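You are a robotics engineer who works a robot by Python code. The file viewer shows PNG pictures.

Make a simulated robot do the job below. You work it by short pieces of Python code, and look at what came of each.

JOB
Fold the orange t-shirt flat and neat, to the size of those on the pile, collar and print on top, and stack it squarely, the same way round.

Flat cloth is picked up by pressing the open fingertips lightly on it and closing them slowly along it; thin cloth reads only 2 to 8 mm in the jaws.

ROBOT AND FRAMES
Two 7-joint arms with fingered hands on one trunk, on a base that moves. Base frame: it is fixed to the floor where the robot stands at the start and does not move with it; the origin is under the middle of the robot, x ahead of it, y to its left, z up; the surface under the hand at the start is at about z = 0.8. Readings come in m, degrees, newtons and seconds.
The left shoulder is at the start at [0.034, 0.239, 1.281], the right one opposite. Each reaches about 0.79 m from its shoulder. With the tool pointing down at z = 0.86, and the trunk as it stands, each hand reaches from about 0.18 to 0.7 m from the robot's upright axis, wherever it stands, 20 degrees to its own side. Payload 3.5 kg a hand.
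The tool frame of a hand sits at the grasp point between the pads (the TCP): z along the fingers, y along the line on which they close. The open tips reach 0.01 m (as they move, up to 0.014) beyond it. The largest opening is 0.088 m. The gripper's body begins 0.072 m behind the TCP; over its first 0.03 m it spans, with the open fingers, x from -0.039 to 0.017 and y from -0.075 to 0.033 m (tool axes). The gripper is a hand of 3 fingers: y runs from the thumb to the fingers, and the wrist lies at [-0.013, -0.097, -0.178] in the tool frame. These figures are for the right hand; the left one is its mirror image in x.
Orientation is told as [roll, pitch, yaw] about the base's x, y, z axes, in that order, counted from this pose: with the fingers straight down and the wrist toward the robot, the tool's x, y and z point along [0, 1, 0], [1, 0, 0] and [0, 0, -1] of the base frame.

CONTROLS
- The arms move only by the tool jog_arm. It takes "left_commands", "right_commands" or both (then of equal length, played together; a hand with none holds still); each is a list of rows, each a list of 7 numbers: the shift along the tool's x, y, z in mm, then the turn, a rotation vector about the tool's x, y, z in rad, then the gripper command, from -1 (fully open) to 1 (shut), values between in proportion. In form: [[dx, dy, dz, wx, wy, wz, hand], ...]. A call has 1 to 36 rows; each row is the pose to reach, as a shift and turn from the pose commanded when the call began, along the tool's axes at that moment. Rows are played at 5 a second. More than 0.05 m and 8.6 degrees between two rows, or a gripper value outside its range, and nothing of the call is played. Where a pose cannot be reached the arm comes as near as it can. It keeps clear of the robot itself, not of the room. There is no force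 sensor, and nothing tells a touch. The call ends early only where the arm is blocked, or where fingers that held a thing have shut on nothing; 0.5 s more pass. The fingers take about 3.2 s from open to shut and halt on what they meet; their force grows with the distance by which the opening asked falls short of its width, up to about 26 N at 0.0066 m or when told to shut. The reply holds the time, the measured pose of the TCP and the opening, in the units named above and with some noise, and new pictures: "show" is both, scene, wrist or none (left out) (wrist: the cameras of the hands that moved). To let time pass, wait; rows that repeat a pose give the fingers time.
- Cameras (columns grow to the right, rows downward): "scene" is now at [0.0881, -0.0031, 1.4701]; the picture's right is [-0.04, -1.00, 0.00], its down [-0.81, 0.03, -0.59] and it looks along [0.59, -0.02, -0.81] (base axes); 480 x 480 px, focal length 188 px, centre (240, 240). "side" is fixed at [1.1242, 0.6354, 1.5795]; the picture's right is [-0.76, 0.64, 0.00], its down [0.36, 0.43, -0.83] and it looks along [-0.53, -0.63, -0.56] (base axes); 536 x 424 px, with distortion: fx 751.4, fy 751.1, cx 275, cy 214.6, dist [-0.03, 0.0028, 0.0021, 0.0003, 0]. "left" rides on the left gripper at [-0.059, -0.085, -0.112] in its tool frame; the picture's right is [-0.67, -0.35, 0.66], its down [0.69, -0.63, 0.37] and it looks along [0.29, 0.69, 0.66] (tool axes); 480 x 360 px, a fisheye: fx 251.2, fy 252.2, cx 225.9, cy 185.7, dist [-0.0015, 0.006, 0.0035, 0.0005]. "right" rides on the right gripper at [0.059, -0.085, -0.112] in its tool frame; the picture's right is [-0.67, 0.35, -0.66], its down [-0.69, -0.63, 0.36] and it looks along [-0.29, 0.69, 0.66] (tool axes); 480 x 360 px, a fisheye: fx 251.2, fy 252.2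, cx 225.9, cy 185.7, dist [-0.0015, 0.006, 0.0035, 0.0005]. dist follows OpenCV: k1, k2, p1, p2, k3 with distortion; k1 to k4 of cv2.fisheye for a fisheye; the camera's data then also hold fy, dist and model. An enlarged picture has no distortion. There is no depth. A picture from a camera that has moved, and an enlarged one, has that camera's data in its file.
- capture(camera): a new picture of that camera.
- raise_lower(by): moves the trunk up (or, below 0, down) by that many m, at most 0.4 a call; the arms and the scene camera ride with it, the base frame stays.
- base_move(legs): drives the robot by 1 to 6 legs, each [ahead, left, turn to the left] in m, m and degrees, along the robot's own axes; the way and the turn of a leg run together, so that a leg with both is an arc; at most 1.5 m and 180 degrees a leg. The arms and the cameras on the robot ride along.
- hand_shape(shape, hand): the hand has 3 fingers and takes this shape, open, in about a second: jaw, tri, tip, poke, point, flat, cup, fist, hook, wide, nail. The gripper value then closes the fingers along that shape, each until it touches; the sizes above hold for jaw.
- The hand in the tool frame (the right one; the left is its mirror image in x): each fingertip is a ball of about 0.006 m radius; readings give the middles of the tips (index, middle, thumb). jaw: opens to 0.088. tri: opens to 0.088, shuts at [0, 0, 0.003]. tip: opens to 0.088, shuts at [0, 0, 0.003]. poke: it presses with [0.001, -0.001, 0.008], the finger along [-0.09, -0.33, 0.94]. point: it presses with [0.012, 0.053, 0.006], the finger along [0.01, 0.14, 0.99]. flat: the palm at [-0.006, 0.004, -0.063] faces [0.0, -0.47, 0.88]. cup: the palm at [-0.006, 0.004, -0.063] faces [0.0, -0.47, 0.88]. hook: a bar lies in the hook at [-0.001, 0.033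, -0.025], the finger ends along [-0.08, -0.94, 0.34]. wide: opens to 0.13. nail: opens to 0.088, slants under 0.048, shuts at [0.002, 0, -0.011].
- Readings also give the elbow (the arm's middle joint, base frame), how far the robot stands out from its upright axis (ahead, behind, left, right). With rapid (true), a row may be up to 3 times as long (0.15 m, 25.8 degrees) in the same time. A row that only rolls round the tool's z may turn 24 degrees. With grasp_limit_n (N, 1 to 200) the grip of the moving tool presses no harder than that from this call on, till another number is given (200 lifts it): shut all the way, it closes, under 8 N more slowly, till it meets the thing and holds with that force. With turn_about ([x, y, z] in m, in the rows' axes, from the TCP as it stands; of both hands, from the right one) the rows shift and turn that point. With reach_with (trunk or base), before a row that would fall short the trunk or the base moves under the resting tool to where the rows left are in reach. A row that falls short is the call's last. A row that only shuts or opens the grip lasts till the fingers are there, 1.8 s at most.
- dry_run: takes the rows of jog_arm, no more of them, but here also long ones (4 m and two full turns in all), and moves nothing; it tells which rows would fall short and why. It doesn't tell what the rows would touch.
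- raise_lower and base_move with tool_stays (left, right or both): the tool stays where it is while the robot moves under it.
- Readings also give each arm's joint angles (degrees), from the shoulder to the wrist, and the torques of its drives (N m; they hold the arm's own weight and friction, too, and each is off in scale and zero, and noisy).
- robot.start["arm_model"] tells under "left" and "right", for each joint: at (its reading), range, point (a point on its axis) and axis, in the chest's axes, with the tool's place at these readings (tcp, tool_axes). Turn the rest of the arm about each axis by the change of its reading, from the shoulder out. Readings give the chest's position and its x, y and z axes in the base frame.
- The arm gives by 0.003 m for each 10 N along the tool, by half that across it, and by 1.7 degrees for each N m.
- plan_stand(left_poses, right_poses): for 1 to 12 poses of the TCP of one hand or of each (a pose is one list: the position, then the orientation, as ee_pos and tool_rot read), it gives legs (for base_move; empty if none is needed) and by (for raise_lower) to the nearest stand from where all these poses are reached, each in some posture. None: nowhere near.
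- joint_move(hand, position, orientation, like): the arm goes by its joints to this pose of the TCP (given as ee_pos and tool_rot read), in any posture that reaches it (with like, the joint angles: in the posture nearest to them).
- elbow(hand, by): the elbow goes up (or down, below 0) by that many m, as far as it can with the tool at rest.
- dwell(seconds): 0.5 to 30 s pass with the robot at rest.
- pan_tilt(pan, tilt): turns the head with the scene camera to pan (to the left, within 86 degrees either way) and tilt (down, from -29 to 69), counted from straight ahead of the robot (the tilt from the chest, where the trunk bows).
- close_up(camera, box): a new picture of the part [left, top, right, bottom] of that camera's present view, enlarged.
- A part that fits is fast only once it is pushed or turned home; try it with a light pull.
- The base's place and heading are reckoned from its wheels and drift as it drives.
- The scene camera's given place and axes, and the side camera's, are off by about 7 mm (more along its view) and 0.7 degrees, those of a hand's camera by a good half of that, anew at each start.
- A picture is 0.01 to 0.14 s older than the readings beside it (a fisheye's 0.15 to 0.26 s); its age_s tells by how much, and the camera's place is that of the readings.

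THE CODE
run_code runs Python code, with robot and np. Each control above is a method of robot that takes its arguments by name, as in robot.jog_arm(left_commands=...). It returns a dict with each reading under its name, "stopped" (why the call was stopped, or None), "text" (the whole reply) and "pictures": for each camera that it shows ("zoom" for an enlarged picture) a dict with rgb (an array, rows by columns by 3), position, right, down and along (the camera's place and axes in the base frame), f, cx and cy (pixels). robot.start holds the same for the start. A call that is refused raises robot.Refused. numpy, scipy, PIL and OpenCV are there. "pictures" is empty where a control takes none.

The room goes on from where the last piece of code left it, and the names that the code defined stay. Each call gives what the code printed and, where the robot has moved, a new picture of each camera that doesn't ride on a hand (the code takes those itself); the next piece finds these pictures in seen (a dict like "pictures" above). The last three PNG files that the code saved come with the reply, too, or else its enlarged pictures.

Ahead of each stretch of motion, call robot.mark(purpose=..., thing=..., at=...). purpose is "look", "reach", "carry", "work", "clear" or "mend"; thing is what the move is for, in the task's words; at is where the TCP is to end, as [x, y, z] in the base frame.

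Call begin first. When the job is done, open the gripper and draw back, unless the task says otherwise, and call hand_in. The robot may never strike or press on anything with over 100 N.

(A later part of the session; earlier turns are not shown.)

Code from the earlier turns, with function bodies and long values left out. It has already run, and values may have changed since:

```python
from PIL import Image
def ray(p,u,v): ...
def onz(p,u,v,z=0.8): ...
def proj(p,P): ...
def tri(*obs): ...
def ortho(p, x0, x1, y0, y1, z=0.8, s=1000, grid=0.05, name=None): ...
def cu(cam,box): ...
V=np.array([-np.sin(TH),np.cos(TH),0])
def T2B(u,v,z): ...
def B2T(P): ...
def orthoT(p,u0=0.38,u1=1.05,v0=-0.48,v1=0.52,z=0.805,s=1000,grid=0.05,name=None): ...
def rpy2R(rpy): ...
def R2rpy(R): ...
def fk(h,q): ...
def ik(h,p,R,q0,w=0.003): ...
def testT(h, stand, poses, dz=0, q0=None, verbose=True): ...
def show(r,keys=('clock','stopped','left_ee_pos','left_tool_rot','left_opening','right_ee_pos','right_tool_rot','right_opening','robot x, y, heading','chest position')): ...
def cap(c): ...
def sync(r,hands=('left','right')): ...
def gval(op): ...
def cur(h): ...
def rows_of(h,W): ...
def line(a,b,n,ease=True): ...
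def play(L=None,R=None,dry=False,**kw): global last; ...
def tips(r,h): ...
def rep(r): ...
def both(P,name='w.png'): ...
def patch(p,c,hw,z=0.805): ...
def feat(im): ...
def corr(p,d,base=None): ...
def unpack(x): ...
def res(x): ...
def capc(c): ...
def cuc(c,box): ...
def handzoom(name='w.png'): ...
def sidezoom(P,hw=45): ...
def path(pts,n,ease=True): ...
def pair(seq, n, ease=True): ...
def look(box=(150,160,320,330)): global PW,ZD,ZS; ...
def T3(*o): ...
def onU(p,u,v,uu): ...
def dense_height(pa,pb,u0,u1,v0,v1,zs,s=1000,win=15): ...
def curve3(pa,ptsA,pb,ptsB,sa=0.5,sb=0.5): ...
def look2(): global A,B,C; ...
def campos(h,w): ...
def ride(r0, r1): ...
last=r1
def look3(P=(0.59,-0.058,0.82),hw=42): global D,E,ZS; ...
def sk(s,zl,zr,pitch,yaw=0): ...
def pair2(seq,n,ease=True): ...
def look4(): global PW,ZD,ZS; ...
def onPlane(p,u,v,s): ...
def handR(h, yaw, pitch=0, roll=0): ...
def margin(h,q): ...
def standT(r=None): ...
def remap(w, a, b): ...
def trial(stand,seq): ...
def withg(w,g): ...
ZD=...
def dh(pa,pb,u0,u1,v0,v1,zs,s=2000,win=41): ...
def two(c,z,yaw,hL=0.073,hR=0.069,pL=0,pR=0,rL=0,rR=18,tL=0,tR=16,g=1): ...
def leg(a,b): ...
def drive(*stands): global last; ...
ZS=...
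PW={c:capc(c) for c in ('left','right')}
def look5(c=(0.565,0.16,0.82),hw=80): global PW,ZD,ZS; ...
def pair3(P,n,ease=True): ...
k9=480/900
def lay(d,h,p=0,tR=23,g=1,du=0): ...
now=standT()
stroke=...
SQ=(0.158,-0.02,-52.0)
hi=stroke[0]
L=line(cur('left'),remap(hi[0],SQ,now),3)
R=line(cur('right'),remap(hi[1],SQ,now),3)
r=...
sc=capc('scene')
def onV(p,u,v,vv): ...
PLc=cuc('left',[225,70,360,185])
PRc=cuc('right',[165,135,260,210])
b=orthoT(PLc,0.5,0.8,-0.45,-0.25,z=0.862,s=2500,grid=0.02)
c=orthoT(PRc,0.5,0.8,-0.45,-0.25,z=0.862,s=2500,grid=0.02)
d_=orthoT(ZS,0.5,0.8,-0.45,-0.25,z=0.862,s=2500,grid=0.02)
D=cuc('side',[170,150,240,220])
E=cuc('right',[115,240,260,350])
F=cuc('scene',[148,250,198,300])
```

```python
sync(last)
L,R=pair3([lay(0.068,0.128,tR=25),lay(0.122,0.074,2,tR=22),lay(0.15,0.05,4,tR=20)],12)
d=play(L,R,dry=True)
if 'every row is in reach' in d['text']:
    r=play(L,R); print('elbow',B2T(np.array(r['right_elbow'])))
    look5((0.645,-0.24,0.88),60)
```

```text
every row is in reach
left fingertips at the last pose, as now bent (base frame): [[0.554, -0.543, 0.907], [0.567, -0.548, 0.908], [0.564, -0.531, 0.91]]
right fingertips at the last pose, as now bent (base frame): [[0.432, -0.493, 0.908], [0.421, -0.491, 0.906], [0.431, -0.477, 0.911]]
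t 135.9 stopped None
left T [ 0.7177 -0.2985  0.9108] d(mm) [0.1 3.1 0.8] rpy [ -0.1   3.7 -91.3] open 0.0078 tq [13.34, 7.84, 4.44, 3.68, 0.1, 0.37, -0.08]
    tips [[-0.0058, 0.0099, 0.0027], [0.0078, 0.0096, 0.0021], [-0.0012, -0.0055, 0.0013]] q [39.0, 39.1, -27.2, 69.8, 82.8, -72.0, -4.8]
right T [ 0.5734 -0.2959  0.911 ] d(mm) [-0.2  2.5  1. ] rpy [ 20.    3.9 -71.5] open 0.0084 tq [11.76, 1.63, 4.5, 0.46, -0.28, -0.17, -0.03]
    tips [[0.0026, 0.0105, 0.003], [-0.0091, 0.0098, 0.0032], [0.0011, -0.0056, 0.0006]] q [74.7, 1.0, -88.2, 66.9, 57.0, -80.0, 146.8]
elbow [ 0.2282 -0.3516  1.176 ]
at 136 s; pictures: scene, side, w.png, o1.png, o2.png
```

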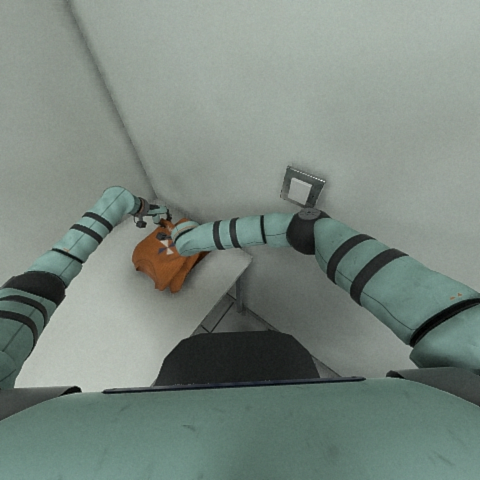

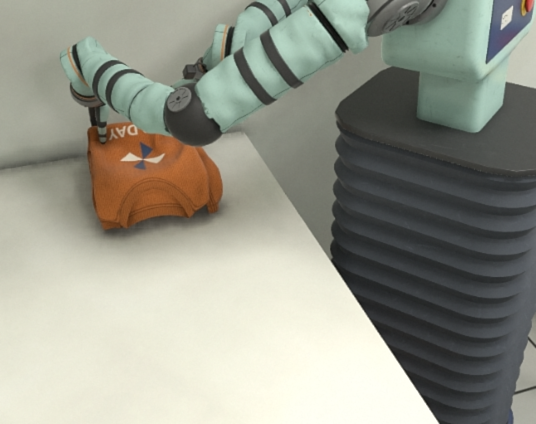

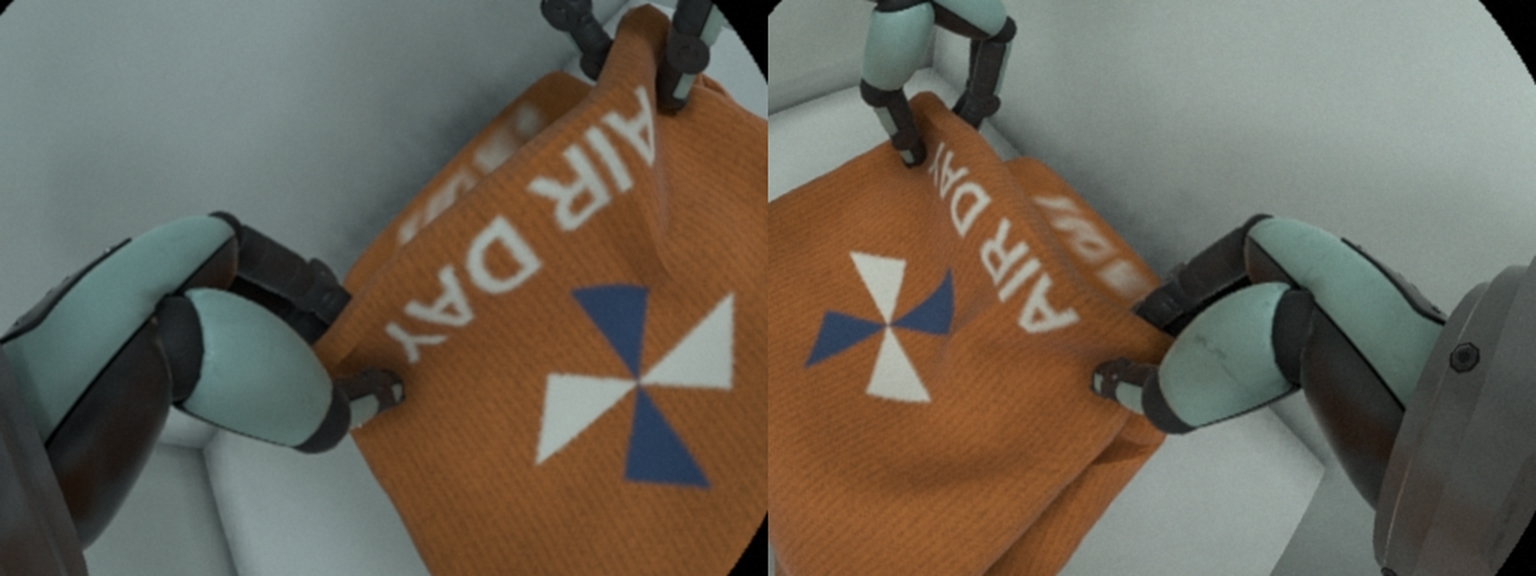

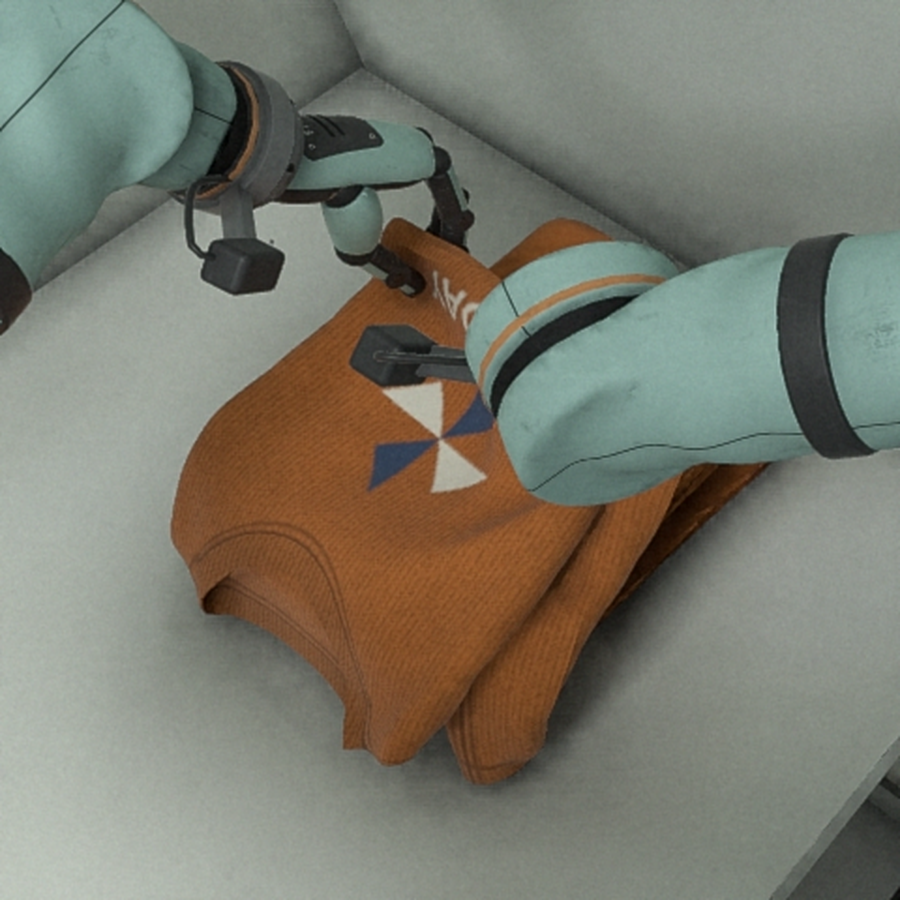

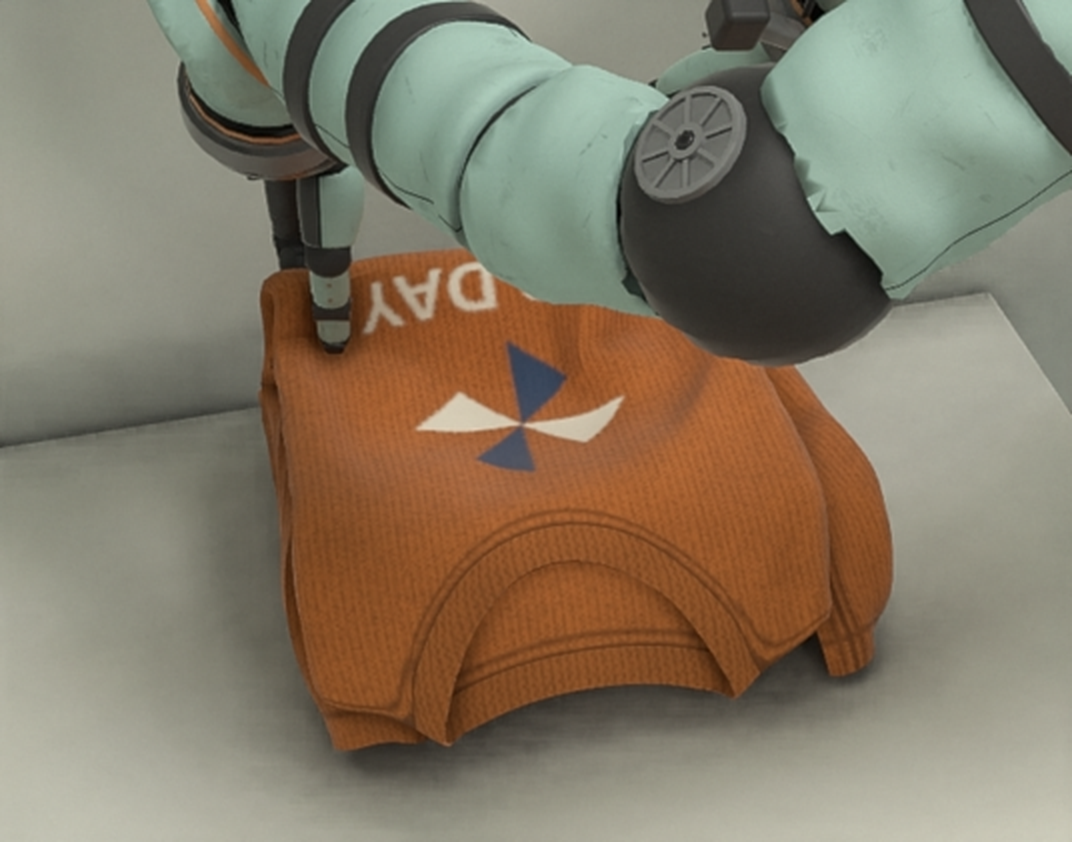

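```python
L,R=pair3([lay(0.18,0.035,6,tR=18,du=0.001),lay(0.208,0.023,8,tR=16,du=0.002)],7)
d=play(L,R,dry=True)
if 'every row is in reach' in d['text']:
    r=play(L,R); print('elbow',B2T(np.array(r['right_elbow'])))
    look5((0.645,-0.26,0.88),55)
```

```text
every row is in reach
left fingertips at the last pose, as now bent (base frame): [[0.534, -0.597, 0.88], [0.547, -0.602, 0.881], [0.544, -0.585, 0.884]]
right fingertips at the last pose, as now bent (base frame): [[0.412, -0.547, 0.881], [0.4, -0.545, 0.878], [0.411, -0.531, 0.885]]
t 137.8 stopped None
left T [ 0.7186 -0.3559  0.8846] d(mm) [0.3 3.7 1.6] rpy [  0.2   7.8 -91.4] open 0.0078 tq [15.92, 6.35, 3.06, 4.19, 0.01, 0.51, 0.0]
    tips [[-0.0058, 0.0099, 0.0027], [0.0078, 0.0096, 0.0021], [-0.0012, -0.0055, 0.0013]] q [51.8, 27.2, -30.3, 43.3, 79.8, -68.3, -14.1]
right T [ 0.5739 -0.354   0.8846] d(mm) [-0.4  2.4  1.6] rpy [ 19.9   7.6 -75.1] open 0.0081 tq [12.2, 1.36, 3.58, -0.51, -0.29, -0.2, -0.07]
    tips [[0.0026, 0.0105, 0.003], [-0.0091, 0.0098, 0.0032], [-0.0003, -0.005, 0.0002]] q [72.8, 1.9, -87.9, 55.1, 58.7, -68.7, 136.7]
elbow [ 0.2216 -0.3541  1.169 ]
at 138 s; pictures: scene, side, w.png, o1.png, o2.png
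```

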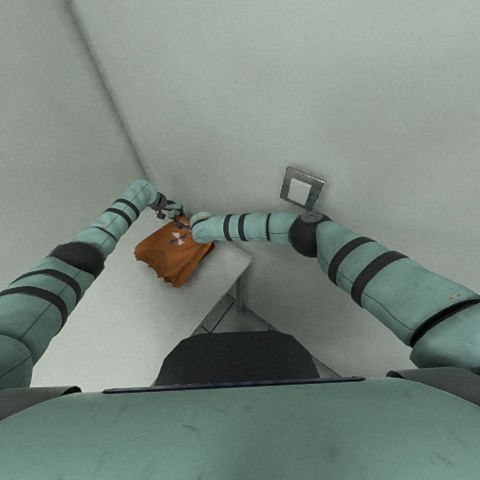

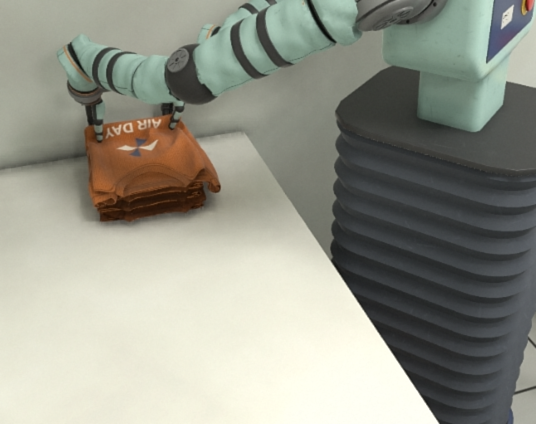

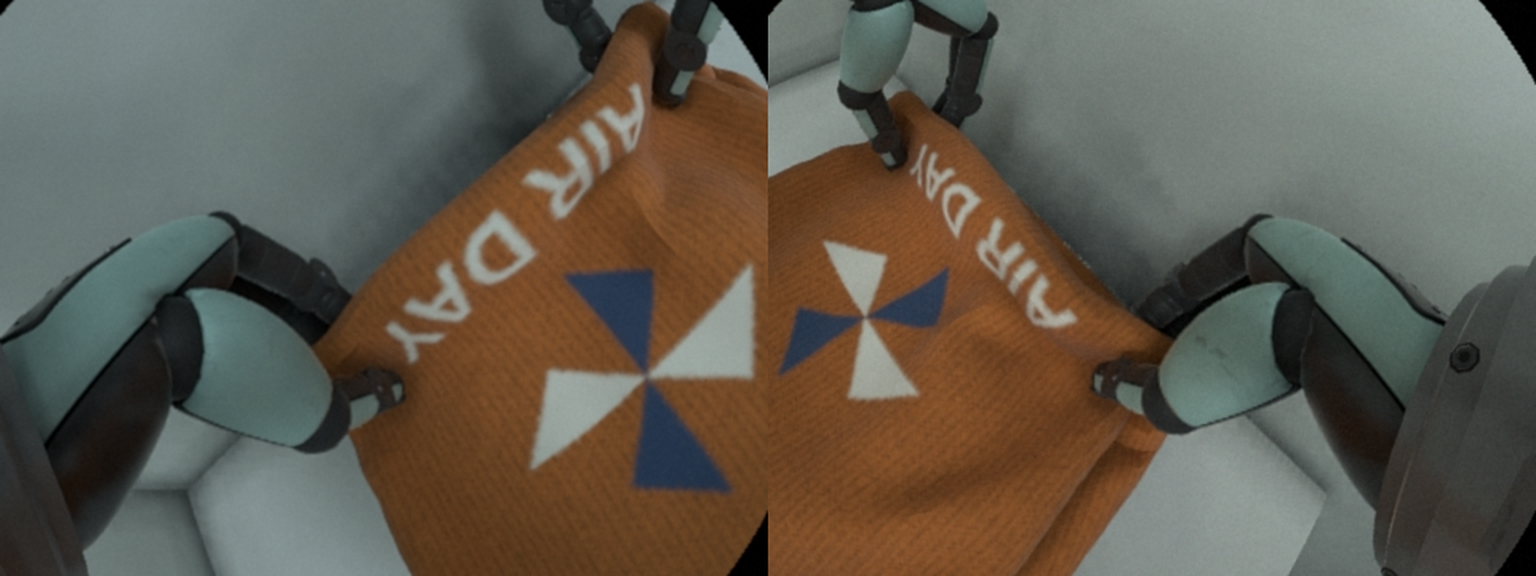

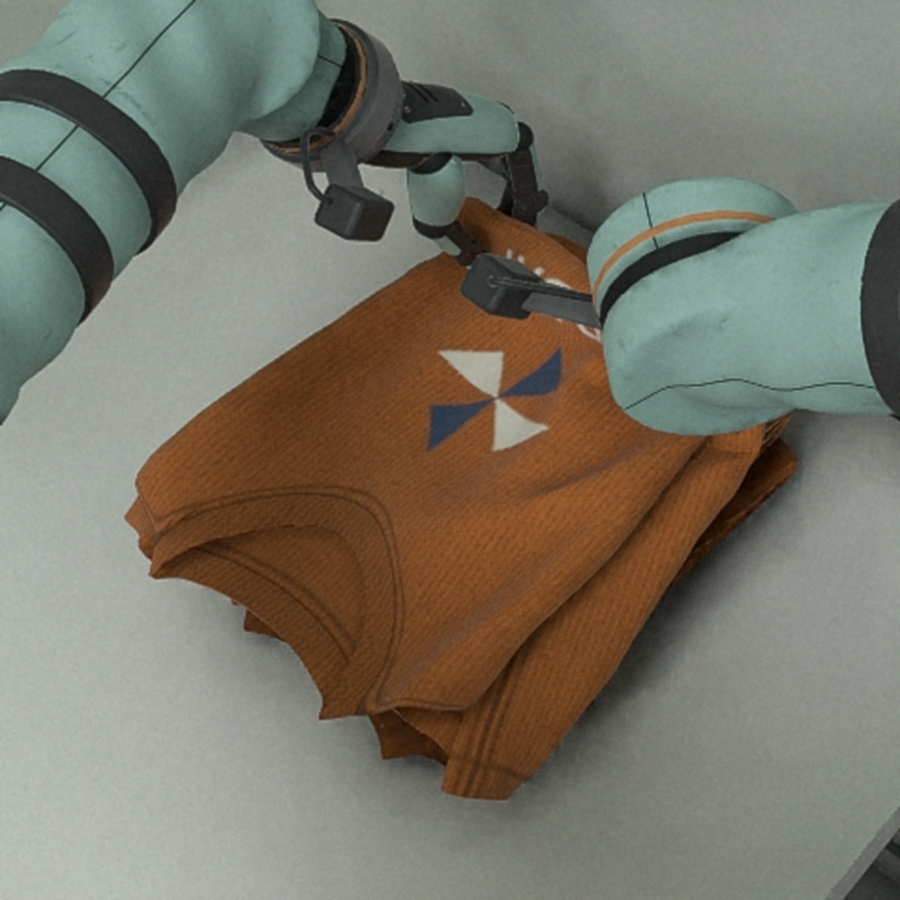

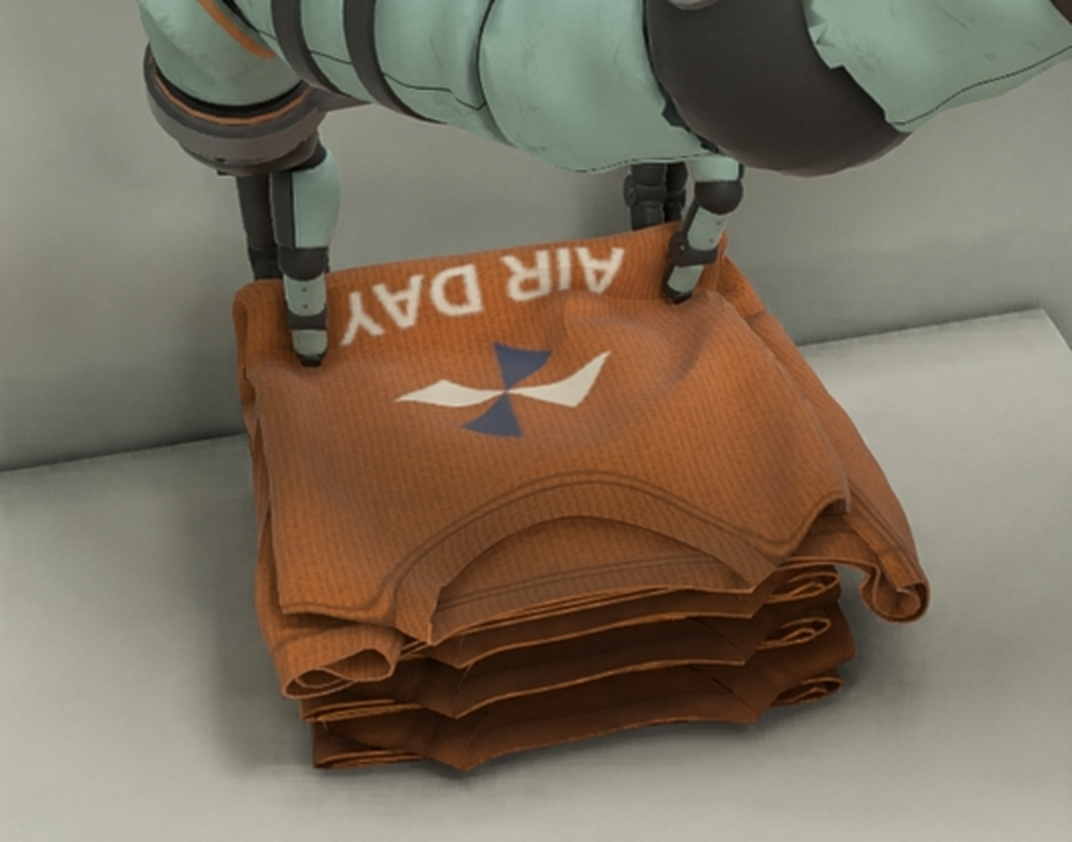

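```python
# bring the fixed side camera into the present odometry frame with the pile's bottom collar tips
def T3s(a,b): return T3((ZS,a[0]*k9,a[1]*k9),(ZD,b[0]/2,b[1]/2))
for n_,a,b in [('pile bottom tip near',(383,758),(751,723)),('pile bottom tip far',(245,629),(465,771)),('tip far',(151,575),(431,642)),('tip near',(320,719),(751,592)),('logo',(496,398),(507,391)),('shoulder near',(466,709),(845,497)),('shoulder far',(136,485),(281,611)),('hem near out',(513,797),(925,610)),('hem far',(125,517),(285,693)),('seam',(465,795),(880,560))]:
    print(n_,T3s(a,b))
im=orthoT(ZS,0.48,0.8,-0.44,-0.08,z=0.875,s=2500,grid=0.02,name='o1.png')
```

```text
pile bottom tip near (array([ 0.5976, -0.1487,  0.8088]), array([0.0017, 0.0017]))
pile bottom tip far (array([ 0.7014, -0.1541,  0.8078]), array([0.0025, 0.0025]))
tip far (array([ 0.7087, -0.1401,  0.8724]), array([0.0023, 0.0023]))
tip near (array([ 0.596 , -0.1388,  0.8704]), array([0.0017, 0.0017]))
logo (array([ 0.6523, -0.295 ,  0.8796]), array([0.0016, 0.0016]))
shoulder near (array([ 0.549 , -0.178 ,  0.8769]), array([0.0009, 0.0009]))
shoulder far (array([ 0.7536, -0.1665,  0.8765]), array([0.0003, 0.0003]))
hem near out (array([ 0.5256, -0.1673,  0.8314]), array([0.0012, 0.0012]))
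hem far (array([ 0.7594, -0.1539,  0.854 ]), array([0.0029, 0.0029]))
seam (array([ 0.5374, -0.157 ,  0.8569]), array([0.0065, 0.0065]))
at 138 s; pictures: o1.png
```

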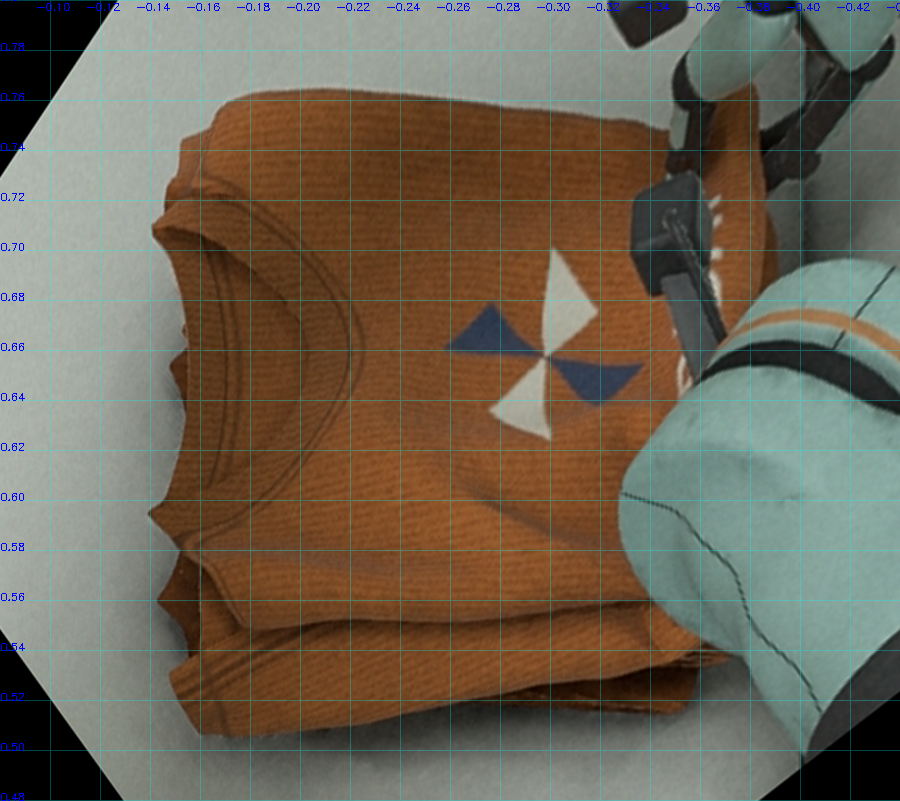

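```python
g6=gval(0.048)
a=lay(0.212,0.022,8,tR=16,du=0.001); b=lay(0.216,0.030,6,tR=16,du=0.001,g=g6); c=lay(0.217,0.05,3,tR=16,du=0.001,g=g6); d2=lay(0.205,0.095,0,tR=18,du=0.001,g=g6)
L=[np.array(a[0])]+line(a[0],b[0],3,ease=False); R=[np.array(a[1])]+line(a[1],b[1],3,ease=False)
L+=[L[-1]]+path([L[-1],c[0],d2[0]],6); R+=[R[-1]]+path([R[-1],c[1],d2[1]],6)
d=play(L,R,dry=True)
if 'every row is in reach' in d['text']:
    robot.mark(purpose='clear',thing='orange t-shirt',at=T2B(*L[-1][:3]).tolist())
    r=play(L,R); print('elbow',B2T(np.array(r['right_elbow'])))
    look5((0.645,-0.26,0.88),55)
```

```text
every row is in reach
left fingertips at the last pose, as now bent (base frame): [[0.534, -0.594, 0.953], [0.547, -0.599, 0.954], [0.544, -0.582, 0.955]]
right fingertips at the last pose, as now bent (base frame): [[0.412, -0.544, 0.955], [0.401, -0.542, 0.951], [0.41, -0.528, 0.955]]
t 140.6 stopped None
left T [ 0.7176 -0.353   0.9558] d(mm) [0.2 3.6 0.8] rpy [  0.2   0.2 -91.4] open 0.0459 tq [14.63, 6.68, 3.92, 4.26, 0.23, 0.35, 0.05]
    tips [[-0.0047, 0.0289, 0.0045], [0.0092, 0.03, 0.003], [-0.0003, -0.0294, 0.0026]] q [47.1, 35.3, -26.8, 63.9, 82.9, -72.7, -4.5]
right T [ 0.5734 -0.3514  0.9566] d(mm) [0.1 1.9 1.6] rpy [ 19.8   0.  -73.3] open 0.0476 tq [13.16, 1.59, 4.96, -0.27, -0.31, -0.03, -0.05]
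    tips [[0.0058, 0.03, 0.0028], [-0.0088, 0.0304, 0.0025], [-0.0001, -0.0305, 0.0031]] q [79.0, 7.6, -86.6, 70.8, 59.4, -82.4, 145.7]
elbow [ 0.2187 -0.3799  1.206 ]
at 141 s; pictures: scene, side, w.png, o1.png, o2.png
```

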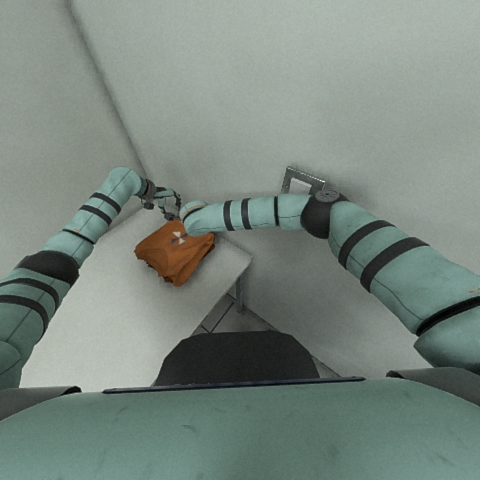

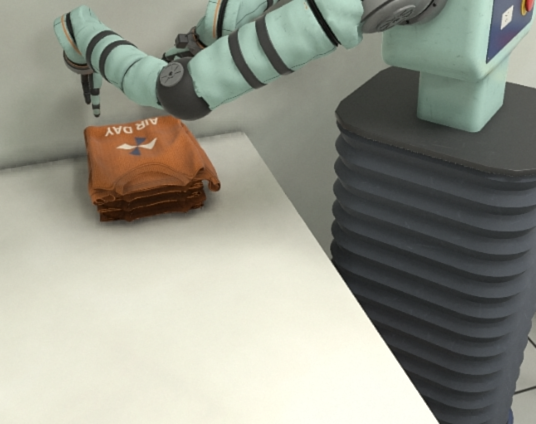

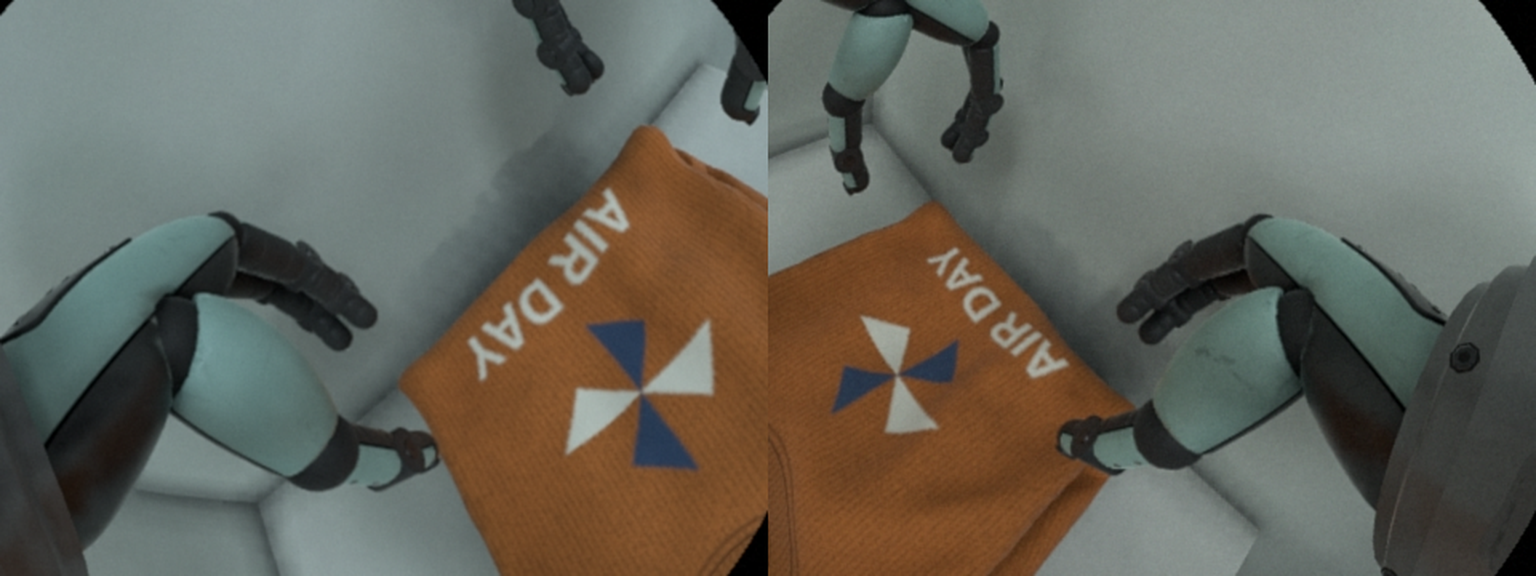

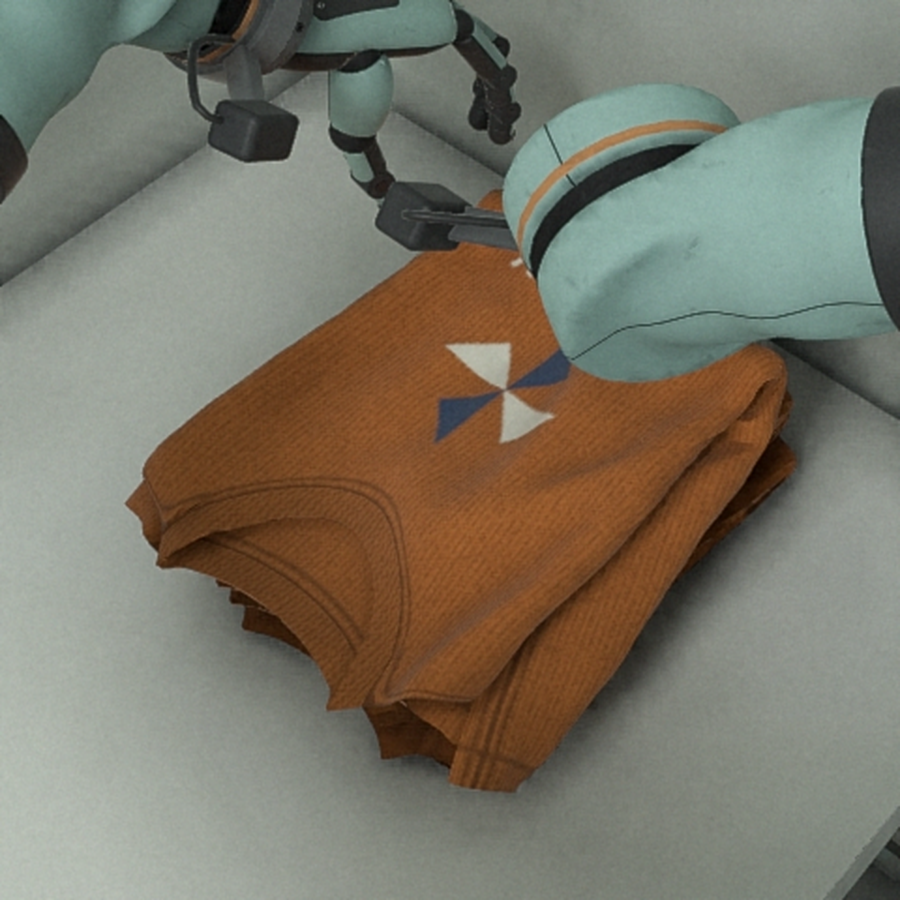

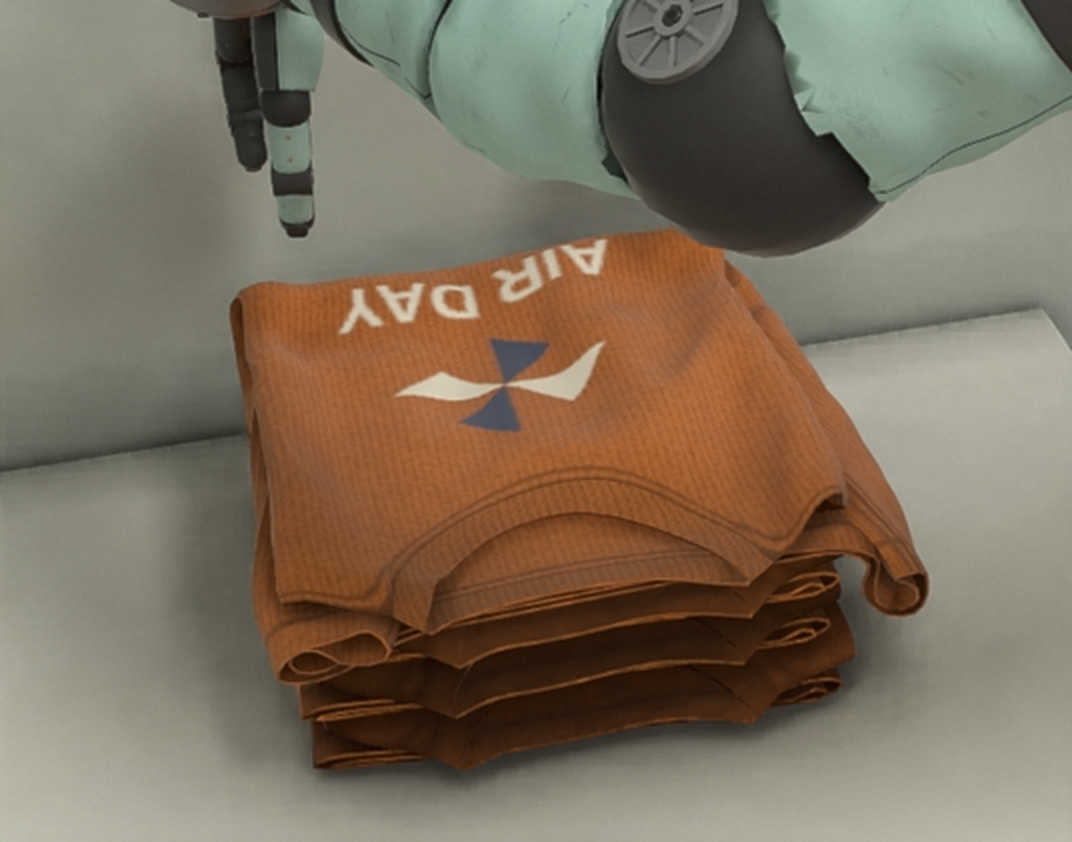

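```python
def TLR(a,b): return T3((PW['left'],a[0]/1.6,a[1]/1.6),(PW['right'],(b[0]-768)/1.6,b[1]/1.6))
for n_,a,b in [('logo',(641,391),(897,374)),('A apex',(622,232),(1029,376)),('A foot',(611,190),(1064,366)),('Y foot',(470,341),(954,250)),('Y top',(478,380),(929,262)),('far crest',(402,381),(933,204)),('white near',(711,319),(937,429)),('white far',(567,453),(861,317))]:
    print(n_,TLR(a,b))
print('near crest',T3((PW['left'],648/1.6,127/1.6),(ZS,770*k9,350*k9)))
a=orthoT(PW['left'],0.5,0.8,-0.44,-0.2,z=0.885,s=2500,grid=0.02); b=orthoT(PW['right'],0.5,0.8,-0.44,-0.2,z=0.885,s=2500,grid=0.02)
Image.fromarray(np.hstack([a,b])).save('o1.png')
E=cuc('scene',[265,150,365,250]); Image.fromarray(E['rgb']).resize((800,800),Image.LANCZOS).save('o2.png')
F=cuc('side',[165,130,240,205]); Image.fromarray(F['rgb']).resize((1072,842),Image.LANCZOS).save('o3.png')
```

```text
logo (array([ 0.6512, -0.2995,  0.8831]), array([0.0006, 0.0006]))
A apex (array([ 0.606 , -0.3549,  0.8897]), array([0.0009, 0.0009]))
A foot (array([ 0.5961, -0.3679,  0.9015]), array([0.0006, 0.0006]))
Y foot (array([ 0.6947, -0.3693,  0.8963]), array([0.0012, 0.0012]))
Y top (array([ 0.7069, -0.359 ,  0.8792]), array([0.0013, 0.0013]))
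far crest (array([ 0.7353, -0.3785,  0.8978]), array([0.0012, 0.0012]))
white near (array([ 0.6116, -0.2964,  0.8957]), array([0.0005, 0.0005]))
white far (array([ 0.6922, -0.3008,  0.8837]), array([0.0008, 0.0008]))
near crest (array([ 0.5532, -0.3795,  0.9007]), array([0.0029, 0.0029]))
at 141 s; pictures: o1.png, o2.png, o3.png
```

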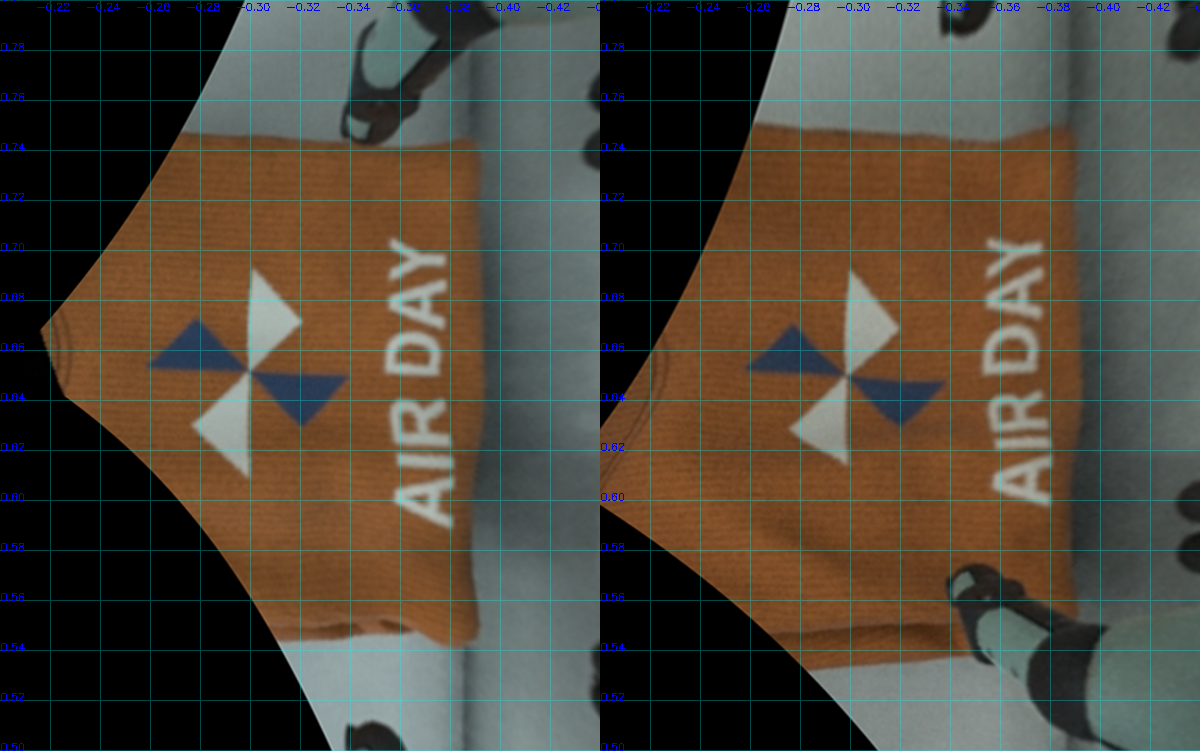

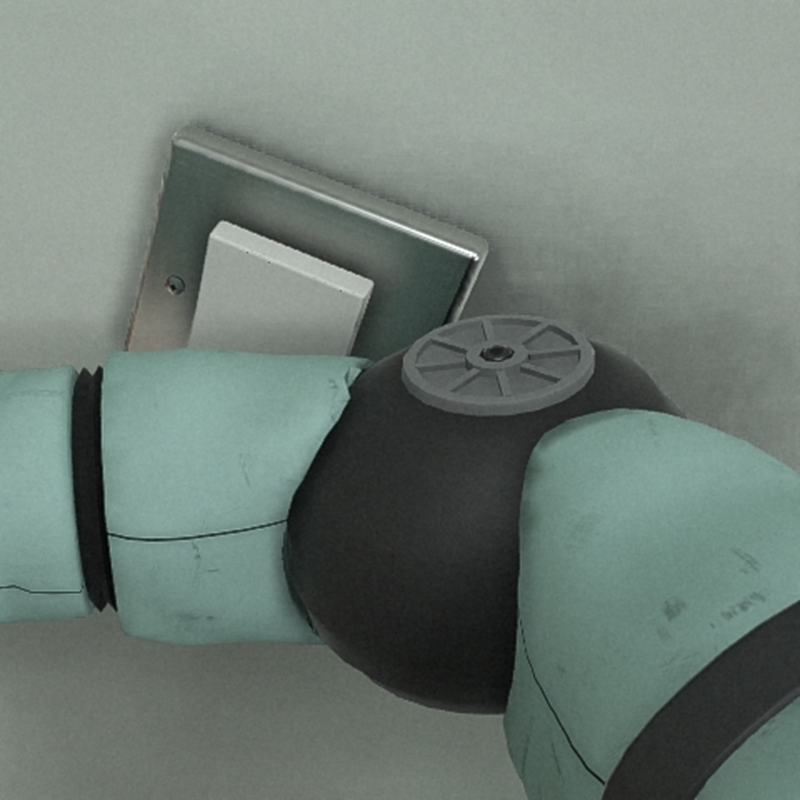

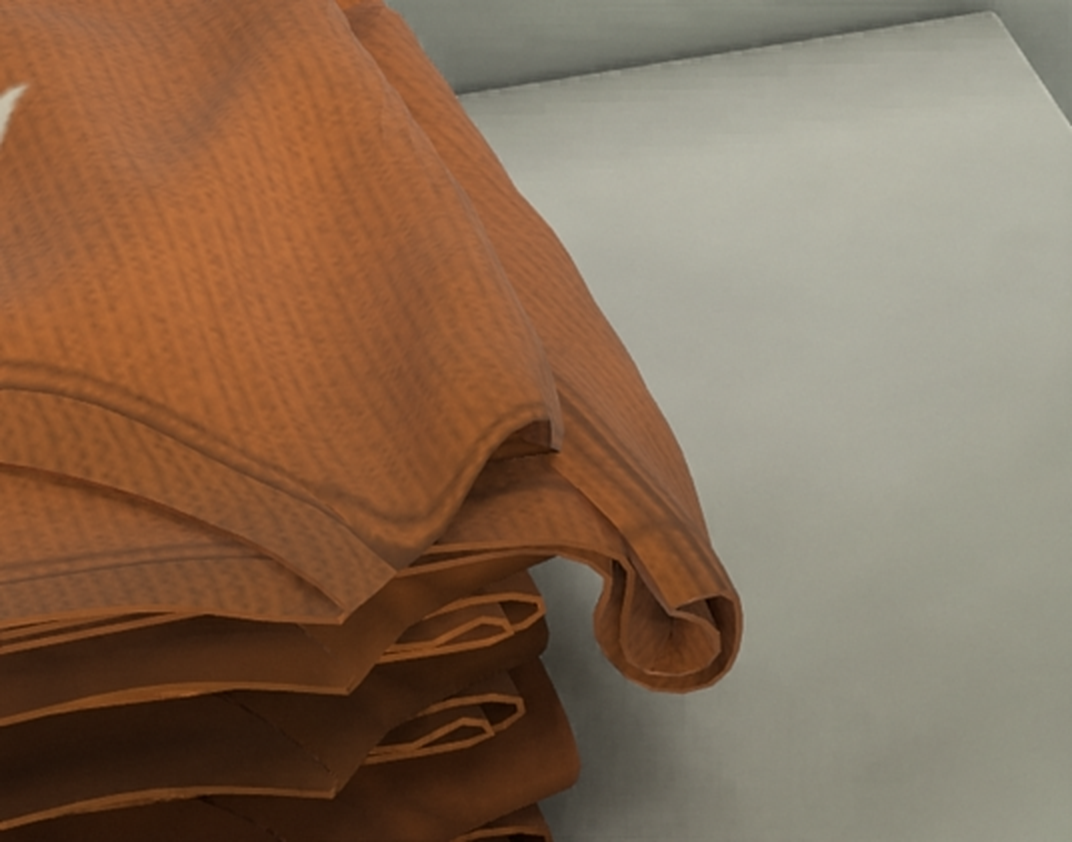

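```python
a=lay(0.199,0.05,0,tR=14,g=g6); b=lay(0.199,0.0205,0,tR=12,g=g6)
L,R=pair3([a,b],7); L+=[L[-1]]*3; R+=[R[-1]]*3
d=play(L,R,dry=True)
if 'every row is in reach' in d['text']:
    robot.mark(purpose='work',thing='orange t-shirt',at=T2B(*L[-1][:3]).tolist())
    r=play(L,R); print('elbow',B2T(np.array(r['right_elbow'])))
    for h in ('left','right'): print(h,tips(r,h))
    look5((0.645,-0.26,0.88),55)
```

```text
every row is in reach
left fingertips at the last pose, as now bent (base frame): [[0.529, -0.606, 0.878], [0.542, -0.613, 0.879], [0.556, -0.554, 0.879]]
right fingertips at the last pose, as now bent (base frame): [[0.411, -0.558, 0.881], [0.398, -0.555, 0.876], [0.417, -0.497, 0.879]]
t 143.0 stopped None
left T [ 0.717  -0.3472  0.8822] d(mm) [0.5 3.4 1.7] rpy [  0.2  -0.3 -91.4] open 0.0482 tq [13.28, 6.02, 2.78, 3.37, 0.09, 0.02, 0.06]
    tips [[-0.0047, 0.0298, 0.0032], [0.0092, 0.03, 0.003], [0.0009, -0.0304, 0.003]] q [44.1, 30.3, -26.8, 53.6, 80.1, -62.4, -17.2]
right T [ 0.5721 -0.3452  0.8827] d(mm) [-0.4  2.2  2.2] rpy [ 19.9  -0.2 -79. ] open 0.0479 tq [11.46, 0.57, 3.62, -0.01, -0.12, -0.13, -0.04]
    tips [[0.0058, 0.03, 0.0028], [-0.0088, 0.0304, 0.0025], [-0.0001, -0.0305, 0.0031]] q [72.4, -1.3, -91.0, 56.3, 52.6, -77.5, 149.9]
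elbow [ 0.2289 -0.3395  1.163 ]
left [[ 0.7115 -0.3769  0.8791]
 [ 0.7254 -0.3775  0.8794]
 [ 0.7186 -0.3169  0.879 ]]
right [[ 0.5841 -0.3734  0.8821]
 [ 0.5706 -0.3765  0.8775]
 [ 0.5672 -0.3151  0.8796]]
at 143 s; pictures: scene, side, w.png, o1.png, o2.png
```

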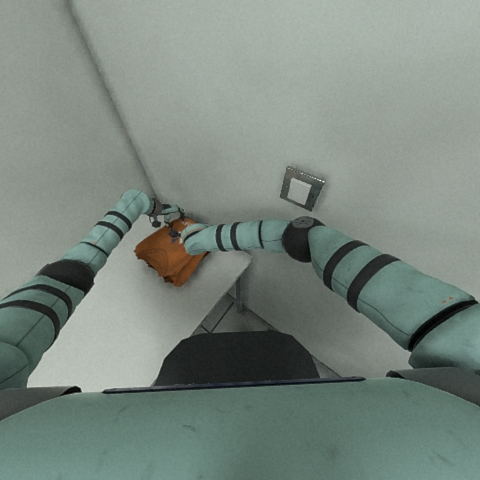

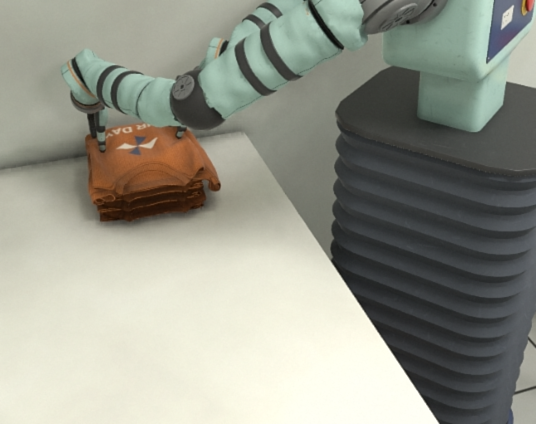

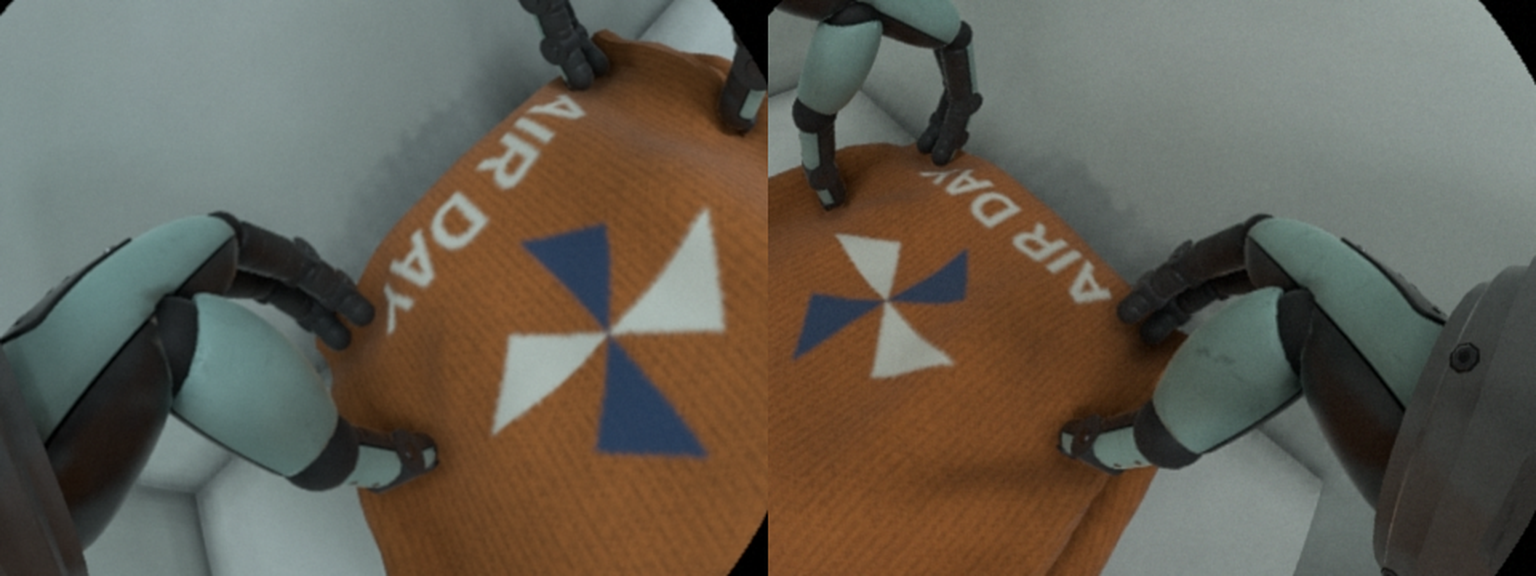

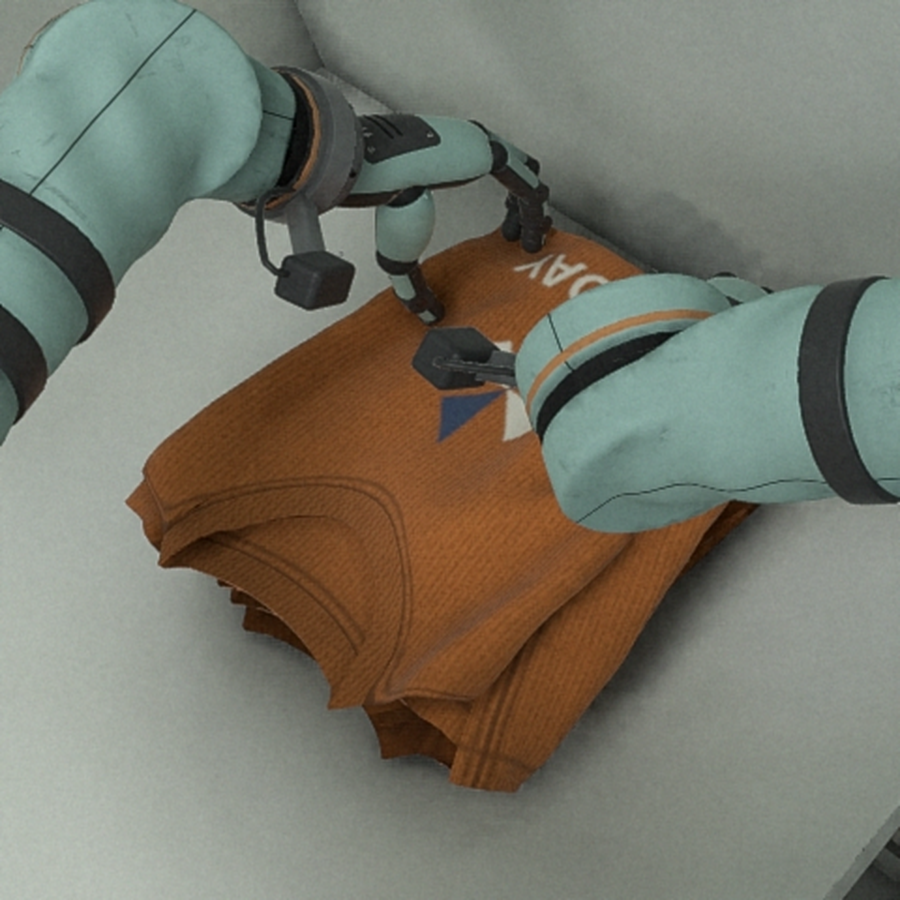

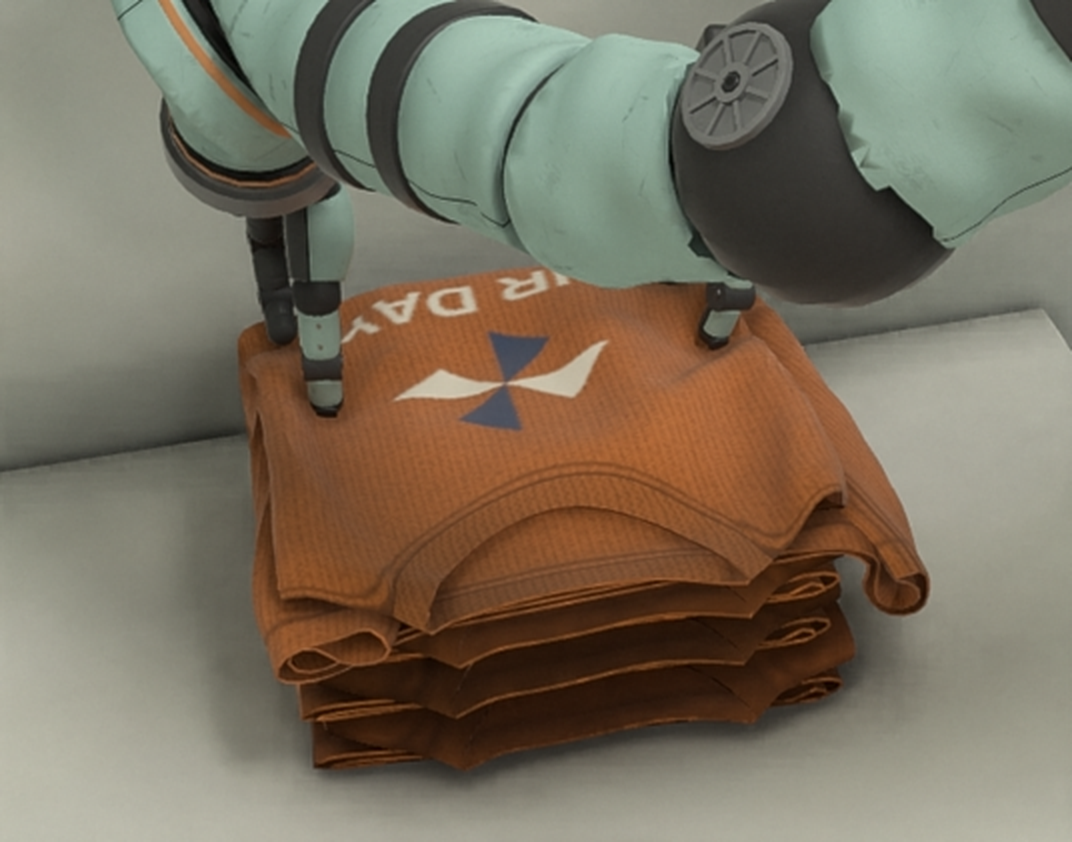

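```python
print(cur('left'),cur('right'),standT())
```

```text
[  0.7165  -0.3506   0.8805   0.       0.     -91.3     -0.0909] [  0.5725  -0.3474   0.8805  20.       0.     -79.3     -0.0909] (np.float64(0.15771649475247654), np.float64(-0.01797323796626661), np.float64(-51.900000000000006))
at 143 s; pictures: none, as the robot has not moved
```

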